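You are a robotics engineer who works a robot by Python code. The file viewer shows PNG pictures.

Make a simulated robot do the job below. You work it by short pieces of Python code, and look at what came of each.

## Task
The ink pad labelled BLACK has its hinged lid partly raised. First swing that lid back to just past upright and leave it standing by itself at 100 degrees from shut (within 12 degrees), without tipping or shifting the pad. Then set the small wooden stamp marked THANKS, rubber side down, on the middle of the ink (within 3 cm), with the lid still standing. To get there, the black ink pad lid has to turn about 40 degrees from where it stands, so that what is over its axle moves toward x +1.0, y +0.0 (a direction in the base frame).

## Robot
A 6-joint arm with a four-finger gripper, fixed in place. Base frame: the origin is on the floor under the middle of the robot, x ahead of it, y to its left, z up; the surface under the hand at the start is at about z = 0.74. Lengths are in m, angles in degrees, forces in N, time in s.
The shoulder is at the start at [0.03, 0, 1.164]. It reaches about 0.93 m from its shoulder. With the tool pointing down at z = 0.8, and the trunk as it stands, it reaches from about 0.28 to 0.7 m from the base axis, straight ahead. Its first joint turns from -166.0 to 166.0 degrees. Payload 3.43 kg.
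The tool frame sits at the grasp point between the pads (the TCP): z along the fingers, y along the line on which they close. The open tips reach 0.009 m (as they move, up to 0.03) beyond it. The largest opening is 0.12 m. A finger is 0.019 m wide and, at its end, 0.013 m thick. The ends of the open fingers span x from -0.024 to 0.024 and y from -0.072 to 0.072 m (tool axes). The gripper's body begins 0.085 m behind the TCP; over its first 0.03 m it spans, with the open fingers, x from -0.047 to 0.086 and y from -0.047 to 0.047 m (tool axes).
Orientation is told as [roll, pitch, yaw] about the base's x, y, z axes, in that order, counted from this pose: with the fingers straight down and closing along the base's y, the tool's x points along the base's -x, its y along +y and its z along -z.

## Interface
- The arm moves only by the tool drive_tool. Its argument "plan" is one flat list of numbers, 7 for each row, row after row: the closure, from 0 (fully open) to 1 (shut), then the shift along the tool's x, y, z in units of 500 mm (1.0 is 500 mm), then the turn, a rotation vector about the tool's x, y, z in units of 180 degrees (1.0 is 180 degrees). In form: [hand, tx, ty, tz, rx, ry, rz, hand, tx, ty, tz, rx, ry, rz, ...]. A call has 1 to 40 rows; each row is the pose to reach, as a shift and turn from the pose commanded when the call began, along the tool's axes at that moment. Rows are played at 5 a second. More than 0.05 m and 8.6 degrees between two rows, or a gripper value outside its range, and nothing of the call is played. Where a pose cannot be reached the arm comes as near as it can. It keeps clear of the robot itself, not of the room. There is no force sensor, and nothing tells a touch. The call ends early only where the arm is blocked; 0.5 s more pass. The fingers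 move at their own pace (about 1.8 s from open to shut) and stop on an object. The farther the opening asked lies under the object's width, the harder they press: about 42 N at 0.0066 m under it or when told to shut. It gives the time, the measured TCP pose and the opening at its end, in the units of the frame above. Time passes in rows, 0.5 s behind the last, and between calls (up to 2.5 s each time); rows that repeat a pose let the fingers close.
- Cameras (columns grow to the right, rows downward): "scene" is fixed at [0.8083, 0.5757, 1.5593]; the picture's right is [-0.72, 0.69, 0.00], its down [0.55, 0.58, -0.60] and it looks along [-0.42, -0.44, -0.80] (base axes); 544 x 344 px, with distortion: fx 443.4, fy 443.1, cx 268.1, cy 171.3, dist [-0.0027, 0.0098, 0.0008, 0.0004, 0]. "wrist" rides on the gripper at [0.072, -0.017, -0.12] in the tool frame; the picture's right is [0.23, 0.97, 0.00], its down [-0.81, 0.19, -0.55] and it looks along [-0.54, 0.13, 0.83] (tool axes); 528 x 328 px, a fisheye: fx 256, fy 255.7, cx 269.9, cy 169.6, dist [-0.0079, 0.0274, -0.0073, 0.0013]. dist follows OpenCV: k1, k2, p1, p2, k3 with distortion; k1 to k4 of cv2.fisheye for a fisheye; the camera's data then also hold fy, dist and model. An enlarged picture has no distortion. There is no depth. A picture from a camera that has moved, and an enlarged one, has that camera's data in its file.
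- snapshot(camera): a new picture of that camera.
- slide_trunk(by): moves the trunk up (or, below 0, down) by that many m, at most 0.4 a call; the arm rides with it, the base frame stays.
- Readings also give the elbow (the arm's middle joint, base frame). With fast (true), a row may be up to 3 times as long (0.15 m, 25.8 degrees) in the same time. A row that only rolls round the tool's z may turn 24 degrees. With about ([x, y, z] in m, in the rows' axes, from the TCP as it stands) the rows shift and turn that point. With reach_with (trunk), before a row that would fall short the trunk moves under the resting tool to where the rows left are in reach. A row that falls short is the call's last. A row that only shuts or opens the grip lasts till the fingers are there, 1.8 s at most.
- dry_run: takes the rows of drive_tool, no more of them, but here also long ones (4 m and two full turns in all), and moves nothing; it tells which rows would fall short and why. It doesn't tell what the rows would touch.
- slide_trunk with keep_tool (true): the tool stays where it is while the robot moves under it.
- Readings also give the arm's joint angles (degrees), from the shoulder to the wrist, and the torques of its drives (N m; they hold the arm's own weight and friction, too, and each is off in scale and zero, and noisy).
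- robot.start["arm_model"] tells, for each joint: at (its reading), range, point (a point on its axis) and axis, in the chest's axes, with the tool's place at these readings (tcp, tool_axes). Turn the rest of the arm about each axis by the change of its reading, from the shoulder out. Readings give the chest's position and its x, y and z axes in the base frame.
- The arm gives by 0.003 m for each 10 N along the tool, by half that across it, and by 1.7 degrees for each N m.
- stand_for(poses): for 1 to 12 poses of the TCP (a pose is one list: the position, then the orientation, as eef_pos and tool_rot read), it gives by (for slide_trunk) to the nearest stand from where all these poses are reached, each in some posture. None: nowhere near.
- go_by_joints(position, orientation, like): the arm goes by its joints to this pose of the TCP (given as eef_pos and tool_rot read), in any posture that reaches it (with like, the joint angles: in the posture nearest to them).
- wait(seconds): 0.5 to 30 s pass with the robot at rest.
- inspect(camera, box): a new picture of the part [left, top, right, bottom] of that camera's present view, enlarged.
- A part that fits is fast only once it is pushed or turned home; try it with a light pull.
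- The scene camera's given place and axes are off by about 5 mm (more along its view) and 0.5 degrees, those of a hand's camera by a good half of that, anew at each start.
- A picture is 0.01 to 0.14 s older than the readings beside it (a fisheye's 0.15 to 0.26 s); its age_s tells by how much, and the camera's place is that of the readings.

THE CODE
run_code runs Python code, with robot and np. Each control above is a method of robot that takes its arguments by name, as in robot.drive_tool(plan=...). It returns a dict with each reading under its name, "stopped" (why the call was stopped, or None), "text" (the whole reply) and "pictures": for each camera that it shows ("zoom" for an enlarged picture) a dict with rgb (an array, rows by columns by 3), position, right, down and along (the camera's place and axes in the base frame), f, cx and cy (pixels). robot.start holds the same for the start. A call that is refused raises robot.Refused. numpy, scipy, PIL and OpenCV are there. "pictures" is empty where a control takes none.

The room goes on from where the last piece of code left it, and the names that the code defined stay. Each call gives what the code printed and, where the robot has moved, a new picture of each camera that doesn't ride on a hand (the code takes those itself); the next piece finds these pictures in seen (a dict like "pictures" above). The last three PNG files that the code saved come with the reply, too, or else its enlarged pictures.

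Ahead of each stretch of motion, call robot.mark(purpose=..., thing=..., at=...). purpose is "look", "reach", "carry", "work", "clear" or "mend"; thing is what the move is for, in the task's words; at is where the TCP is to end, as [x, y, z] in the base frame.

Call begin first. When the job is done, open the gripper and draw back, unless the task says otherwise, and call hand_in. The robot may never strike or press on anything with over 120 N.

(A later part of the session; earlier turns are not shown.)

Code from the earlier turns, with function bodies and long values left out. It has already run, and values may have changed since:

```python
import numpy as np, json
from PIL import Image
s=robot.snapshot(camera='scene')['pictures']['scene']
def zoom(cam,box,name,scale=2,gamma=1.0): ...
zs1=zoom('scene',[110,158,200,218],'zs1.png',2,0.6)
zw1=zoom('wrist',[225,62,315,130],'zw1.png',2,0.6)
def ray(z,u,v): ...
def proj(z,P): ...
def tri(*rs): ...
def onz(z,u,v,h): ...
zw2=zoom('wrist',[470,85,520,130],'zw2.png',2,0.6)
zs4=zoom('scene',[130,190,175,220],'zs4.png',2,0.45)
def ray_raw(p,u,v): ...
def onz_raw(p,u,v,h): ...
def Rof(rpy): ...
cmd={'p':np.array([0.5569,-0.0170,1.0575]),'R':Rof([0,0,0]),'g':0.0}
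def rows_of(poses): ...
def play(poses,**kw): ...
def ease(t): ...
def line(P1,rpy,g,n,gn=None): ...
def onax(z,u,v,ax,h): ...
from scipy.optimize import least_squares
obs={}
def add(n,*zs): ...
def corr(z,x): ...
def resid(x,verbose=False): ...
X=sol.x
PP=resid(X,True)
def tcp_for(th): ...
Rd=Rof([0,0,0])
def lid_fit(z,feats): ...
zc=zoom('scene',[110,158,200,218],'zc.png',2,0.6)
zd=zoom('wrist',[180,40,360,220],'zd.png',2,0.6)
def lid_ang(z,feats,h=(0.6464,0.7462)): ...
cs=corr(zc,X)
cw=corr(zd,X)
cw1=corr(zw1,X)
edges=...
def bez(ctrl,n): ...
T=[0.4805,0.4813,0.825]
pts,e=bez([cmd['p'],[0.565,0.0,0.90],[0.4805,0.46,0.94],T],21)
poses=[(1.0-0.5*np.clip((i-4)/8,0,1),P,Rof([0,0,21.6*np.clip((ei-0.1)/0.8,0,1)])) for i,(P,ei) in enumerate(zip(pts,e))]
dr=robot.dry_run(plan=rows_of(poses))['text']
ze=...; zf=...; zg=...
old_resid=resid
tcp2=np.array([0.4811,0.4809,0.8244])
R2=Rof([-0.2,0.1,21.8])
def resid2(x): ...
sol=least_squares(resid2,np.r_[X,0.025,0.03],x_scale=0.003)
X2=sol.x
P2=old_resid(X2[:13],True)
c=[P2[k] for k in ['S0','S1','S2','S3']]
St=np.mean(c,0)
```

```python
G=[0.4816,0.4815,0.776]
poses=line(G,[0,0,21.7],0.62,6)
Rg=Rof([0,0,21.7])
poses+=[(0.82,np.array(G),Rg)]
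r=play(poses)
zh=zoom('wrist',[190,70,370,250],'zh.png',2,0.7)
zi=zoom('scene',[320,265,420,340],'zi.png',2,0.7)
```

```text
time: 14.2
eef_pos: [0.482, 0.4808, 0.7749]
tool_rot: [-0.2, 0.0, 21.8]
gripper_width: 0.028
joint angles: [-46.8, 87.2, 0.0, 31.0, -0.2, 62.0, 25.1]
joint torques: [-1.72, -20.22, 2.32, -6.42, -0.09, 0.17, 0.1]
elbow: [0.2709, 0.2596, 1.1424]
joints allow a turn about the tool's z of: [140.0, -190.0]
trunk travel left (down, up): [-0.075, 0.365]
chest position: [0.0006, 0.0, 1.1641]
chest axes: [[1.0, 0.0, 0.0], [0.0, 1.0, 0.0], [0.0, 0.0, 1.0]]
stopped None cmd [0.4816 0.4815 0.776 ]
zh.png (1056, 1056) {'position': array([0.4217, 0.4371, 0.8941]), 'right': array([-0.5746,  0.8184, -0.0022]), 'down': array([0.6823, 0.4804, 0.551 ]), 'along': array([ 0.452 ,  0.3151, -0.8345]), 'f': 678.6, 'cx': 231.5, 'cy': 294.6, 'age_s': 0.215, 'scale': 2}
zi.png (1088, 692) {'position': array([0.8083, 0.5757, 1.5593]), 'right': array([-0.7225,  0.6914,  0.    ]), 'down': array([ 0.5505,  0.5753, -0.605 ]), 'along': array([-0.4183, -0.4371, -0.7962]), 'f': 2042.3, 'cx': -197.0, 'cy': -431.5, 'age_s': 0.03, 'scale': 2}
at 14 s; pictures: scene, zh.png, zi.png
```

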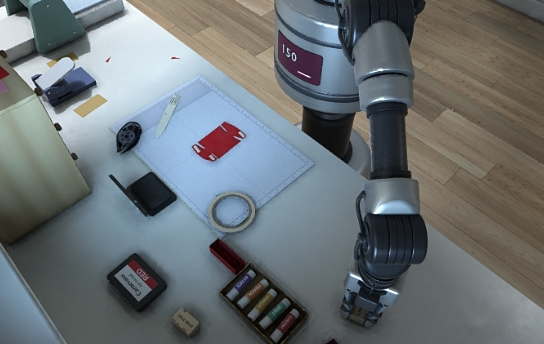

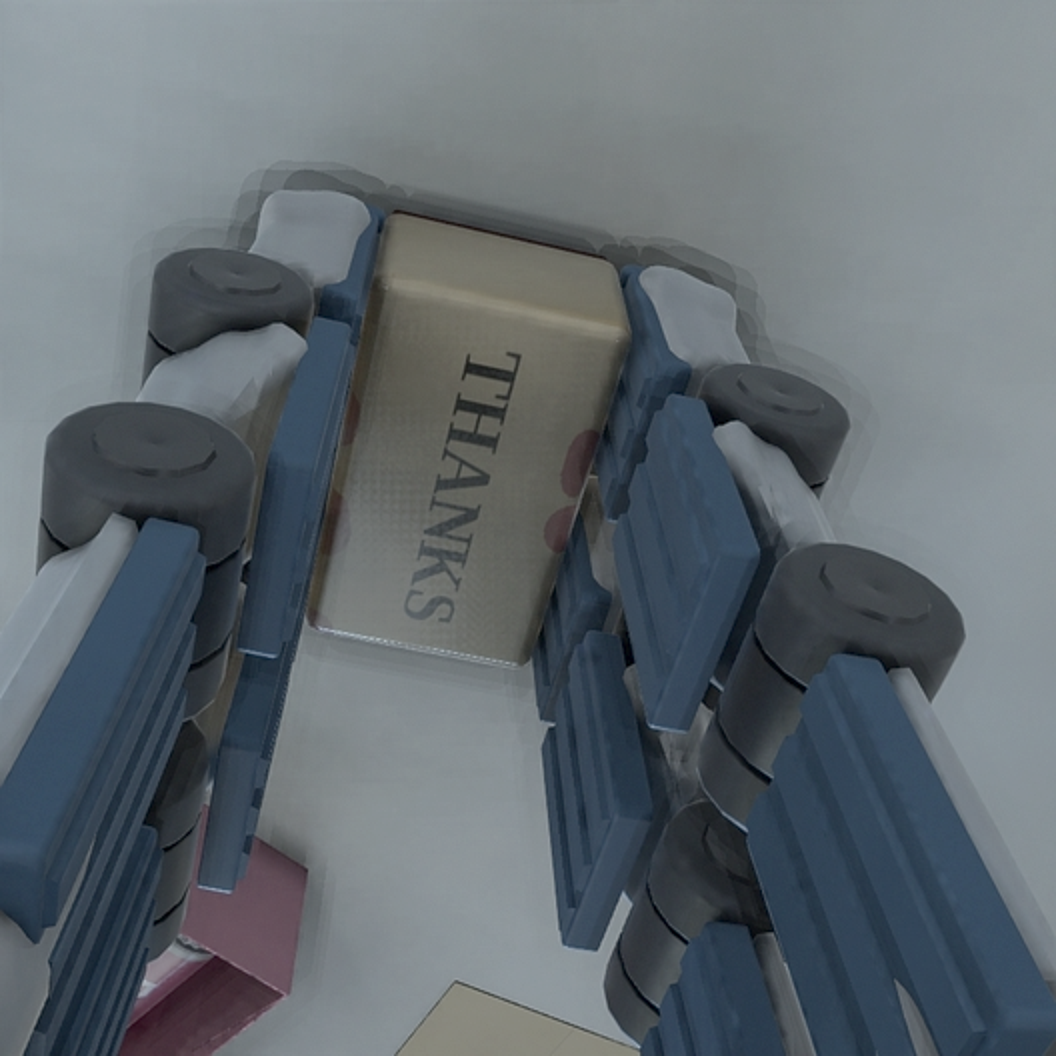

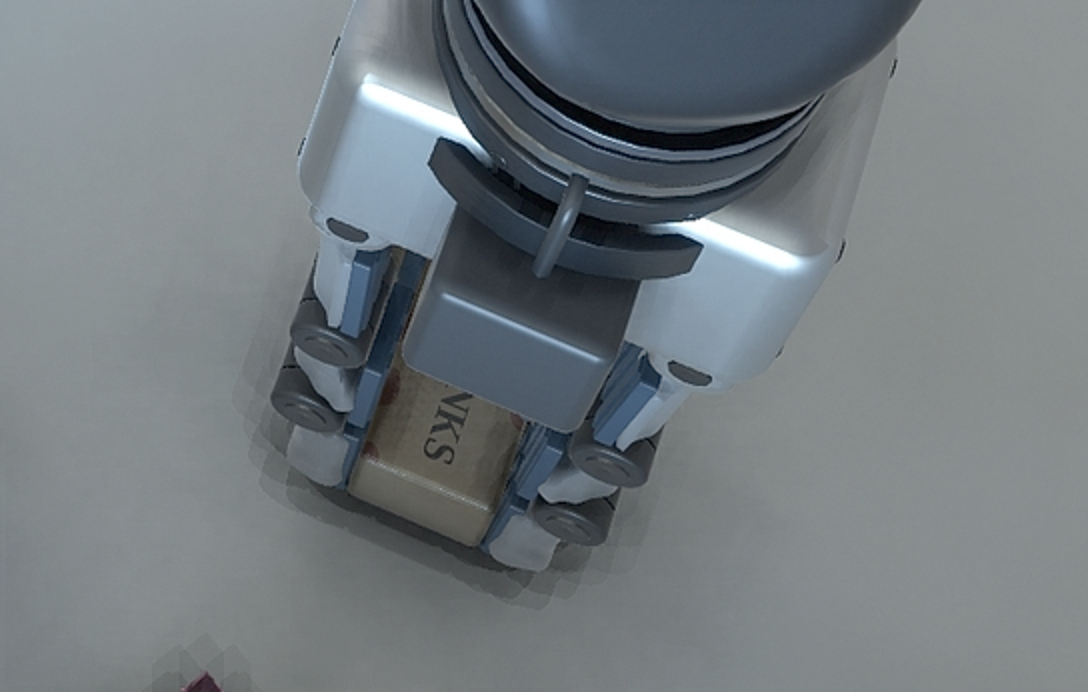

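```python
T=[0.6095,-0.0048,0.808]
pts,e=bez([cmd['p'],[0.4816,0.4815,0.90],[0.58,0.0,0.93],T],23)
poses=[(0.82,P,Rof([0,0,21.7*(1-np.clip((ei-0.08)/0.7,0,1))])) for i,(P,ei) in enumerate(zip(pts,e))]
print(pts, np.linalg.norm(np.diff(pts,axis=0),axis=1).max())
dr=robot.dry_run(plan=rows_of(poses))['text'];print(dr)
if 'every row is in reach' in dr:
    robot.mark(purpose='carry',thing='small wooden stamp marked THANKS',at=[0.610,-0.005,0.789])
    r=play(poses)
    zj=zoom('scene',[100,158,190,218],'zj.png',2,0.6)
    zk=zoom('wrist',[190,70,370,250],'zk.png',2,0.6)
```

```text
[[ 0.4816  0.4814  0.7787]
 [ 0.4818  0.4803  0.7865]
 [ 0.4828  0.4758  0.7988]
 [ 0.4849  0.4654  0.8133]
 [ 0.4884  0.4487  0.8279]
 [ 0.4932  0.4262  0.8414]
 [ 0.499   0.3989  0.8533]
 [ 0.5057  0.3677  0.8635]
 [ 0.5132  0.3337  0.8718]
 [ 0.5213  0.2974  0.8782]
 [ 0.5299  0.2599  0.8827]
 [ 0.5388  0.2219  0.8852]
 [ 0.5479  0.1842  0.8856]
 [ 0.557   0.1477  0.8839]
 [ 0.566   0.1131  0.8801]
 [ 0.5747  0.0815  0.874 ]
 [ 0.583   0.0535  0.8657]
 [ 0.5907  0.0302  0.8551]
 [ 0.5975  0.0127  0.8427]
 [ 0.603   0.0018  0.8296]
 [ 0.6068 -0.0032  0.8181]
 [ 0.6089 -0.0046  0.8106]
 [ 0.6095 -0.0048  0.808 ]] 0.03912642989149584
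every row is in reach
time: 19.1
eef_pos: [0.6087, -0.0058, 0.8079]
tool_rot: [0.0, 0.1, 0.2]
gripper_width: 0.028
joint angles: [0.6, 65.4, 0.0, 73.5, 0.1, 41.2, -0.8]
joint torques: [-1.5, -18.65, 2.12, -4.93, -0.11, 0.09, 0.05]
elbow: [0.3637, -0.0052, 1.2784]
joints allow a turn about the tool's z of: [170.0, -170.0]
trunk travel left (down, up): [-0.075, 0.365]
chest position: [0.0007, 0.0, 1.1641]
chest axes: [[1.0, 0.0, -0.0001], [0.0, 1.0, 0.0], [0.0001, 0.0, 1.0]]
stopped None cmd [ 0.6095 -0.0048  0.808 ]
zj.png (1088, 692) {'position': array([0.8083, 0.5757, 1.5593]), 'right': array([-0.7225,  0.6914,  0.    ]), 'down': array([ 0.5505,  0.5753, -0.605 ]), 'along': array([-0.4183, -0.4371, -0.7962]), 'f': 2547.4, 'cx': 979.5, 'cy': 76.9, 'age_s': 0.033, 'scale': 2}
zk.png (1056, 1056) {'position': array([ 0.5372, -0.0235,  0.9266]), 'right': array([-0.2335,  0.9723,  0.0017]), 'down': array([0.8106, 0.1936, 0.5527]), 'along': array([ 0.5371,  0.1305, -0.8333]), 'f': 678.6, 'cx': 231.5, 'cy': 294.6, 'age_s': 0.218, 'scale': 2}
at 19 s; pictures: scene, zj.png, zk.png
```

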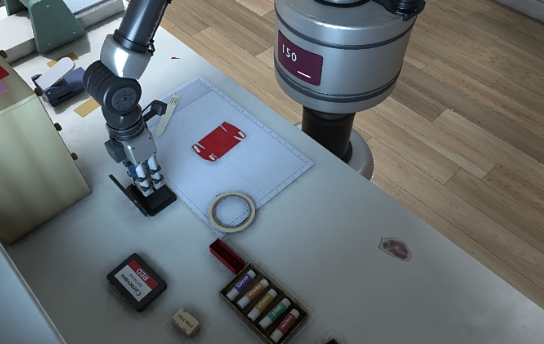

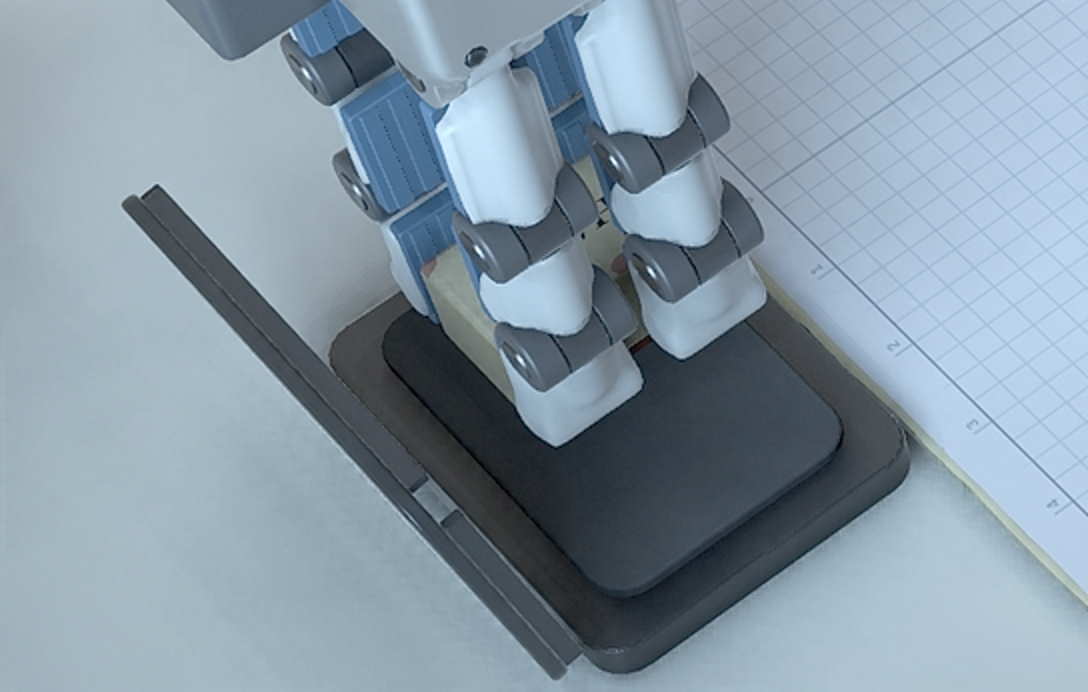

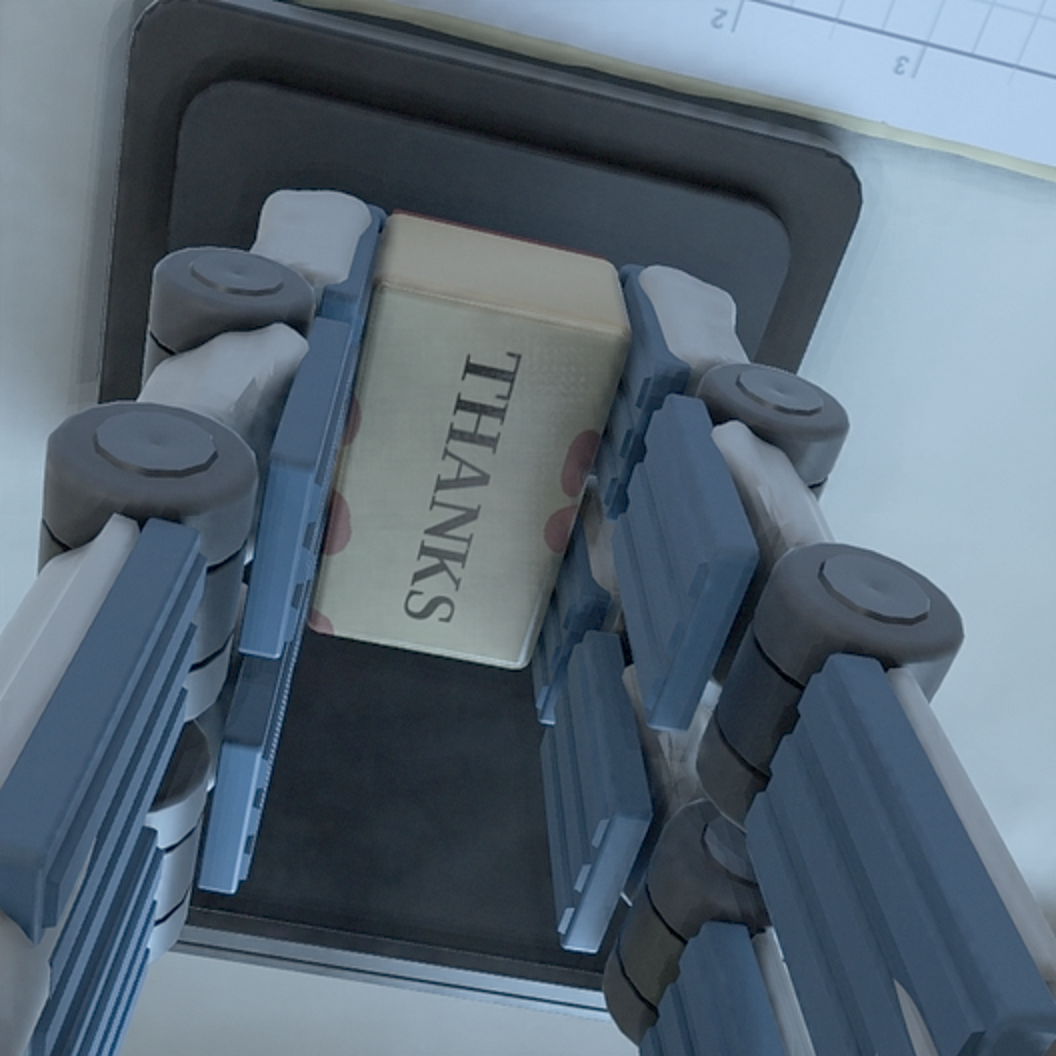

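```python
ck=corr(zk,X2);cs=corr(zj,X2);cd=corr(zd,X2);c4=corr(zs4,X2)
for h in (0.748,0.750,0.752):
    print(h,'ink front',[round(onz(z,u,v,h)[0],4) for z,u,v in [(ck,300,92),(ck,700,191),(cs,660,226),(cs,815,394)]],
     'ink +y',[round(onz(z,u,v,h)[1],4) for z,u,v in [(ck,781,295),(cd,862,270),(cd,810,440),(cs,675,567),(cs,795,487)]],
     'ink -y',[round(onz(z,u,v,h)[1],4) for z,u,v in [(ck,173,180),(cd,298,130),(cd,275,340),(corr(ze,X2),420,304),(corr(ze,X2),540,222)]])
# base height & ink height from the +y side
for h in (0.744,0.746,0.748):
    print(h,'base +y',[round(onz(z,u,v,h)[1],4) for z,u,v in [(ck,838,285),(cd,920,255),(cd,830,500),(c4,600,523),(c4,800,385)]])
for y in (0.044,0.045,0.046):
    print(y,'bottom',onax(c4,800,440,1,y),'top',onax(c4,800,385,1,y))
print('stamp corner now',tri(ray(cs,421,262),ray(ck,309,628)))
print('stamp top wrist', [onz(ck,*uv,0.759+0.032) for uv in [(372,283),(630,333),(526,668),(309,628)]])
```

```text
0.748 ink front [np.float64(0.5833), np.float64(0.5836), np.float64(0.5812), np.float64(0.583)] ink +y [np.float64(0.0379), np.float64(0.0369), np.float64(0.0382), np.float64(0.0364), np.float64(0.0373)] ink -y [np.float64(-0.0464), np.float64(-0.0474), np.float64(-0.047), np.float64(-0.0483), np.float64(-0.0488)]
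0.75 ink front [np.float64(0.5828), np.float64(0.5831), np.float64(0.5818), np.float64(0.5836)] ink +y [np.float64(0.0372), np.float64(0.0363), np.float64(0.0376), np.float64(0.0378), np.float64(0.0387)] ink -y [np.float64(-0.0461), np.float64(-0.0471), np.float64(-0.0467), np.float64(-0.0467), np.float64(-0.0472)]
0.752 ink front [np.float64(0.5823), np.float64(0.5826), np.float64(0.5824), np.float64(0.5841)] ink +y [np.float64(0.0366), np.float64(0.0358), np.float64(0.037), np.float64(0.0391), np.float64(0.04)] ink -y [np.float64(-0.0458), np.float64(-0.0468), np.float64(-0.0464), np.float64(-0.0452), np.float64(-0.0457)]
0.744 base +y [np.float64(0.0464), np.float64(0.0457), np.float64(0.046), np.float64(0.0432), np.float64(0.0436)]
0.746 base +y [np.float64(0.0457), np.float64(0.045), np.float64(0.0454), np.float64(0.0446), np.float64(0.0449)]
0.748 base +y [np.float64(0.045), np.float64(0.0444), np.float64(0.0448), np.float64(0.0459), np.float64(0.0463)]
0.044 bottom [0.6142 0.044  0.7369] top [0.6124 0.044  0.7446]
0.045 bottom [0.6145 0.045  0.7384] top [0.6128 0.045  0.7461]
0.046 bottom [0.6149 0.046  0.74  ] top [0.6131 0.046  0.7476]
stamp corner now (array([ 0.6313, -0.0174,  0.7972]), [np.float64(0.00045437472954209363), np.float64(0.0004543747295420641)])
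stamp top wrist [array([ 0.5899, -0.018 ,  0.791 ]), array([0.5889, 0.0102, 0.791 ]), array([0.635 , 0.0106, 0.791 ]), array([ 0.6354, -0.0171,  0.791 ])]
at 19 s; pictures: none, as the robot has not moved
```

```python
Pz=[0.609,-0.005,0.788]
r=play(line(Pz,[0,0,0],0.82,5))
zl=zoom('wrist',[190,70,370,250],'zl.png',2,0.6)
robot.mark(purpose='clear',thing='small wooden stamp marked THANKS',at=[0.55,-0.005,0.93])
r=play([(0.58,np.array(Pz),Rd)])
zm=zoom('wrist',[190,70,370,250],'zm.png',2,0.6)
print(r['gripper_width'])
if r['gripper_width']>0.04:
    pts,e=bez([cmd['p'],[0.609,-0.005,0.87],[0.60,-0.005,0.90],[0.55,-0.005,0.93]],10)
    r=play([(0.58*(1-np.clip((i-3)/6,0,1)),P,Rd) for i,P in enumerate(pts)])
    zn=zoom('scene',[100,158,190,218],'zn.png',2,0.6)
    zo=zoom('wrist',[200,110,340,250],'zo.png',2,0.6)
```

```text
time: 20.4
eef_pos: [0.6103, -0.0052, 0.7875]
tool_rot: [0.0, 0.0, 0.2]
gripper_width: 0.028
joint angles: [0.6, 68.0, 0.0, 72.2, 0.0, 39.9, -0.8]
joint torques: [-1.48, -18.69, 2.33, -4.55, -0.2, 0.06, 0.06]
elbow: [0.3726, -0.0026, 1.261]
joints allow a turn about the tool's z of: [170.0, -170.0]
trunk travel left (down, up): [-0.075, 0.365]
chest position: [0.0005, 0.0, 1.1642]
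chest axes: [[1.0, 0.0, 0.0001], [0.0, 1.0, 0.0], [-0.0001, 0.0, 1.0]]
stopped None cmd [ 0.609 -0.005  0.788]
zl.png (1056, 1056) {'position': array([ 0.5379, -0.0243,  0.9067]), 'right': array([-0.2327,  0.9725,  0.0009]), 'down': array([0.8115, 0.1936, 0.5515]), 'along': array([ 0.5362,  0.129 , -0.8342]), 'f': 678.6, 'cx': 231.5, 'cy': 294.6, 'age_s': 0.219, 'scale': 2}
time: 21.2
eef_pos: [0.6103, -0.0052, 0.7874]
tool_rot: [0.0, 0.0, 0.2]
gripper_width: 0.0498
joint angles: [0.6, 67.9, 0.0, 72.2, 0.0, 39.8, -0.8]
joint torques: [-1.88, -18.73, 1.99, -4.89, -0.12, 0.17, 0.06]
elbow: [0.3726, -0.0026, 1.261]
joints allow a turn about the tool's z of: [170.0, -170.0]
trunk travel left (down, up): [-0.075, 0.365]
chest position: [0.0006, 0.0, 1.1641]
chest axes: [[1.0, 0.0, 0.0], [0.0, 1.0, 0.0], [0.0, 0.0, 1.0]]
stopped None cmd [ 0.609 -0.005  0.788]
zm.png (1056, 1056) {'position': array([ 0.5378, -0.0243,  0.9067]), 'right': array([-0.2328,  0.9725,  0.0007]), 'down': array([0.8112, 0.1938, 0.5517]), 'along': array([ 0.5364,  0.129 , -0.834 ]), 'f': 678.6, 'cx': 231.5, 'cy': 294.6, 'age_s': 0.22, 'scale': 2}
0.0498
time: 23.6
eef_pos: [0.5495, -0.006, 0.9299]
tool_rot: [0.0, 0.1, 0.2]
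gripper_width: 0.1196
joint angles: [0.7, 44.0, 0.0, 93.2, 0.0, 42.9, -0.9]
joint torques: [-1.21, -15.49, 2.03, -5.35, -0.11, 0.17, 0.09]
elbow: [0.3028, -0.005, 1.3928]
joints allow a turn about the tool's z of: [170.0, -170.0]
trunk travel left (down, up): [-0.075, 0.365]
chest position: [0.0004, 0.0, 1.1641]
chest axes: [[1.0, 0.0, 0.0002], [0.0, 1.0, 0.0], [-0.0002, 0.0, 1.0]]
stopped None cmd [ 0.55  -0.005  0.93 ]
zn.png (1088, 692) {'position': array([0.8083, 0.5757, 1.5593]), 'right': array([-0.7225,  0.6914,  0.    ]), 'down': array([ 0.5505,  0.5753, -0.605 ]), 'along': array([-0.4183, -0.4371, -0.7962]), 'f': 2547.4, 'cx': 979.5, 'cy': 76.9, 'age_s': 0.019, 'scale': 2}
zo.png (1056, 1056) {'position': array([ 0.4796, -0.0245,  1.0496]), 'right': array([-0.2335,  0.9723, -0.0001]), 'down': array([0.8111, 0.1948, 0.5515]), 'along': array([ 0.5363,  0.1287, -0.8342]), 'f': 908.5, 'cx': 263.4, 'cy': 222.9, 'age_s': 0.205, 'scale': 2}
at 24 s; pictures: scene, zm.png, zn.png, zo.png
```

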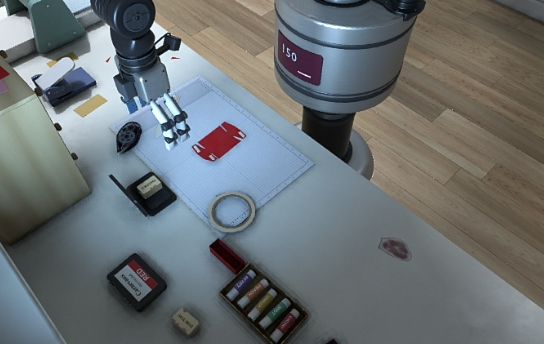

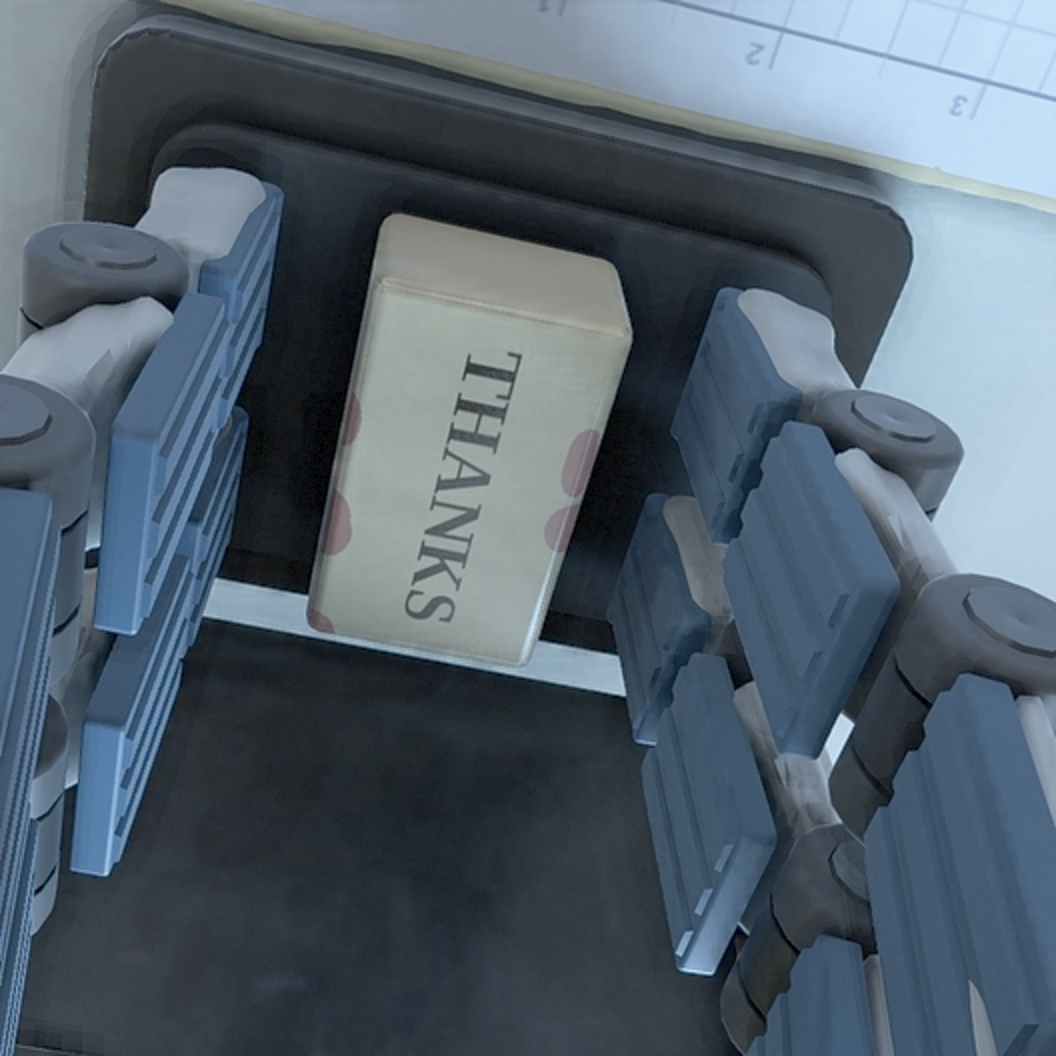

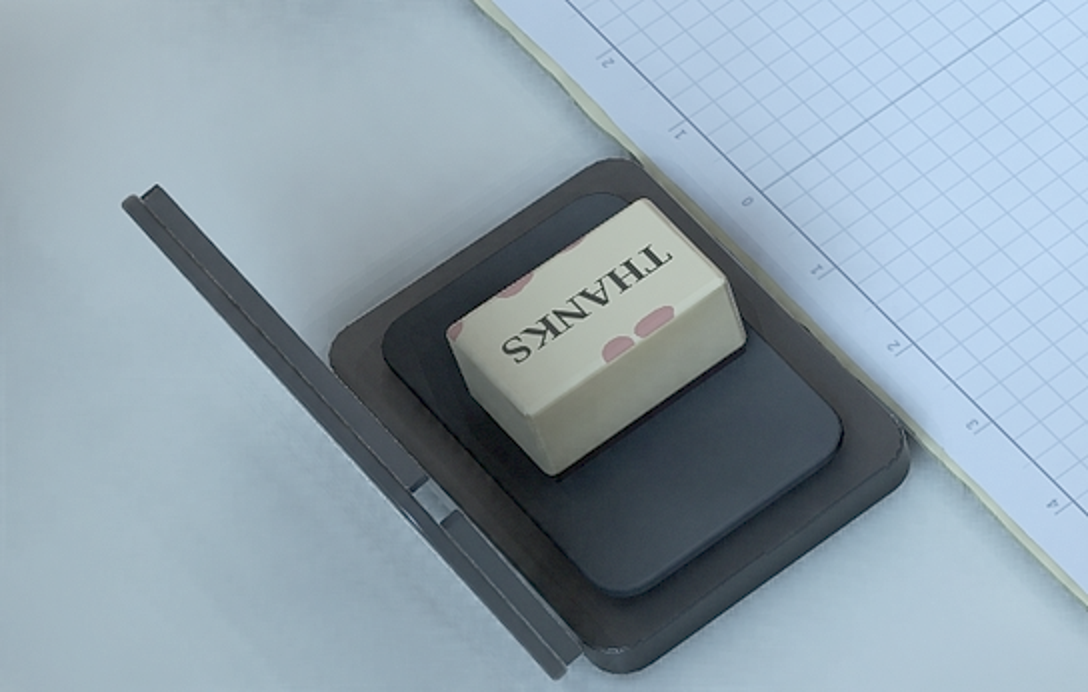

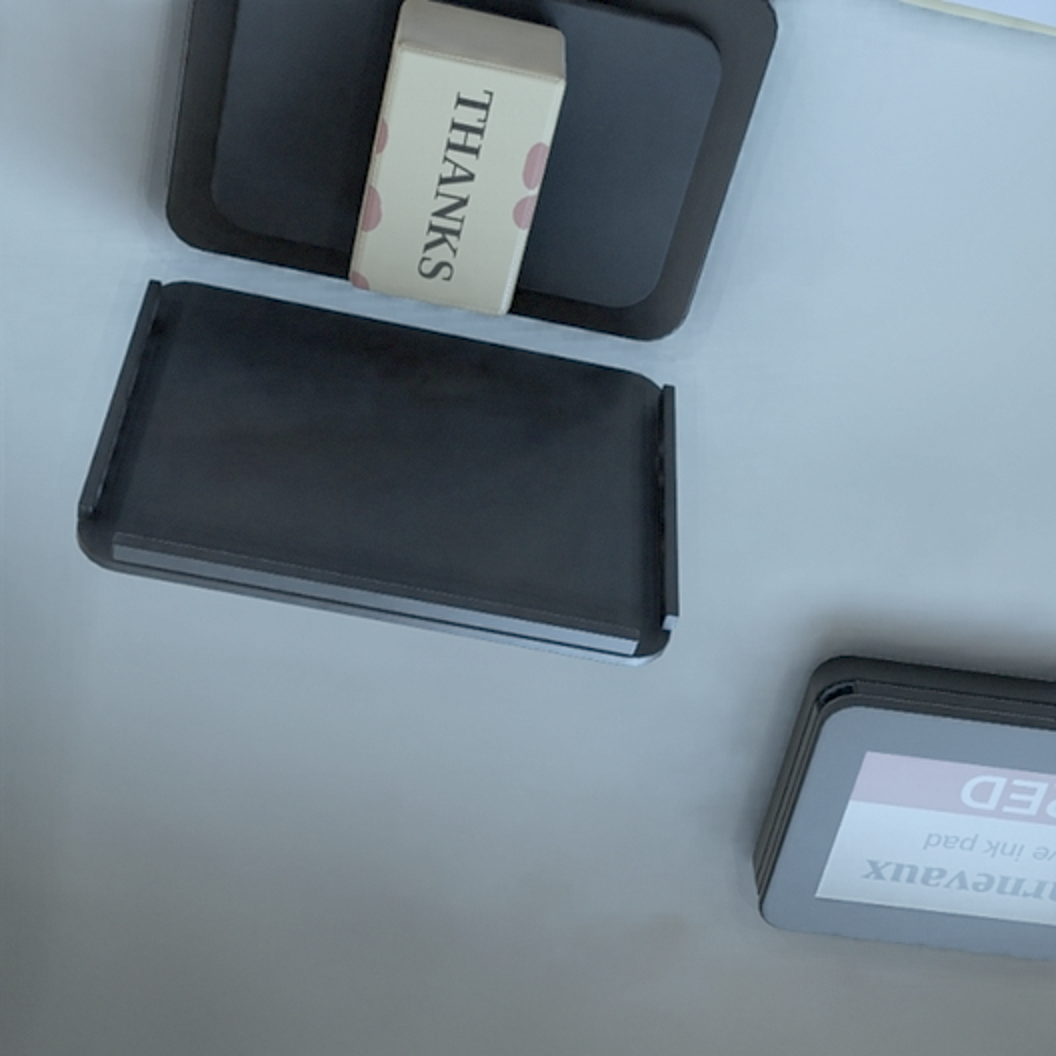

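```python
cn=corr(zn,X2);co=corr(zo,X2)
c=[tri(ray(cn,*a),ray(co,*b))[0] for a,b in [((644,197),(396,42)),((727,279),(566,79)),((530,416),(508,315)),((445,331),(350,284))]]
print(np.array(c),np.mean(c,0),'off middle',np.linalg.norm(np.mean(c,0)[:2]-[0.6106,-0.0047]))
lid_ang(zn,{'lip-':(158,184),'lip+':(428,476)})
L=tri(ray(cn,428,476),ray(co,638,641))[0];print(L,np.degrees(np.arctan2(L[2]-0.7467,-(L[0]-0.6472))))
s1=robot.snapshot(camera='scene')['pictures']['scene']
Image.fromarray(np.vstack([s['rgb'],s1['rgb']])).resize((1088,1376),Image.LANCZOS).save('cmp.png')
```

```text
[[ 0.5868 -0.02    0.7738]
 [ 0.5866  0.0076  0.7743]
 [ 0.6312  0.0081  0.7741]
 [ 0.6318 -0.0197  0.7737]] [ 0.6091 -0.006   0.774 ] off middle 0.0019799777580407183
lip- [0.6606 0.8194] 0.07314232537610388 0.07461414137517972 99.84805854636238
lip+ [0.6601 0.8168] 0.07178442582150538 0.07190717365208071 100.44621461674751
[0.6614 0.0384 0.8183] 101.22702517181322
at 24 s; pictures: cmp.png
```

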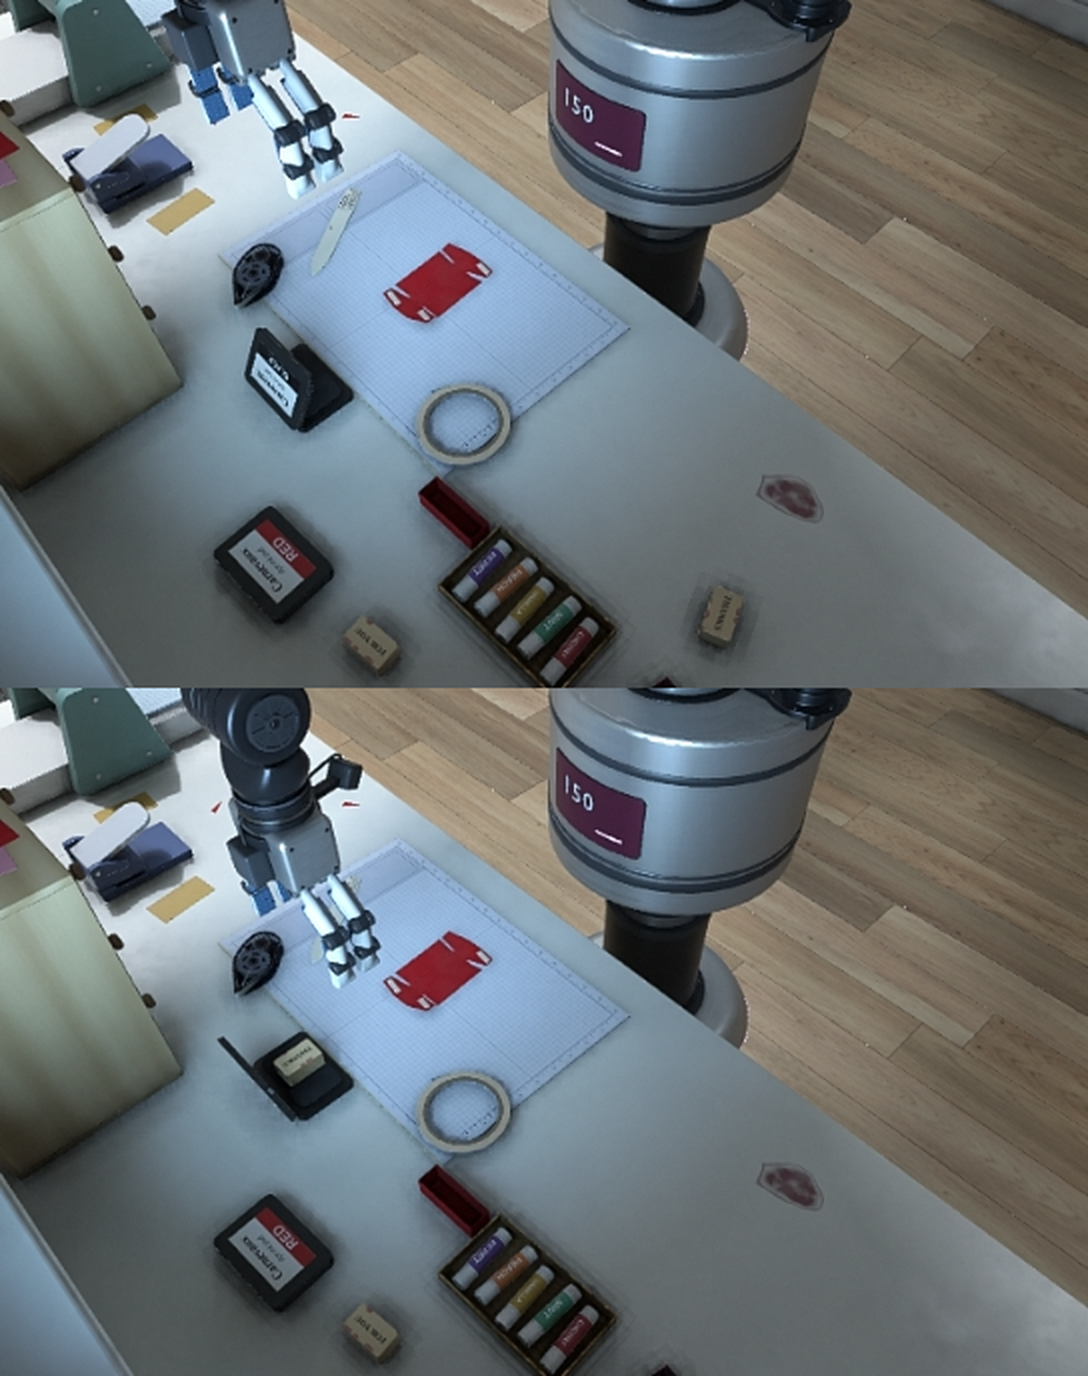

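Request:
hand_in()

```text
Handed in.
```

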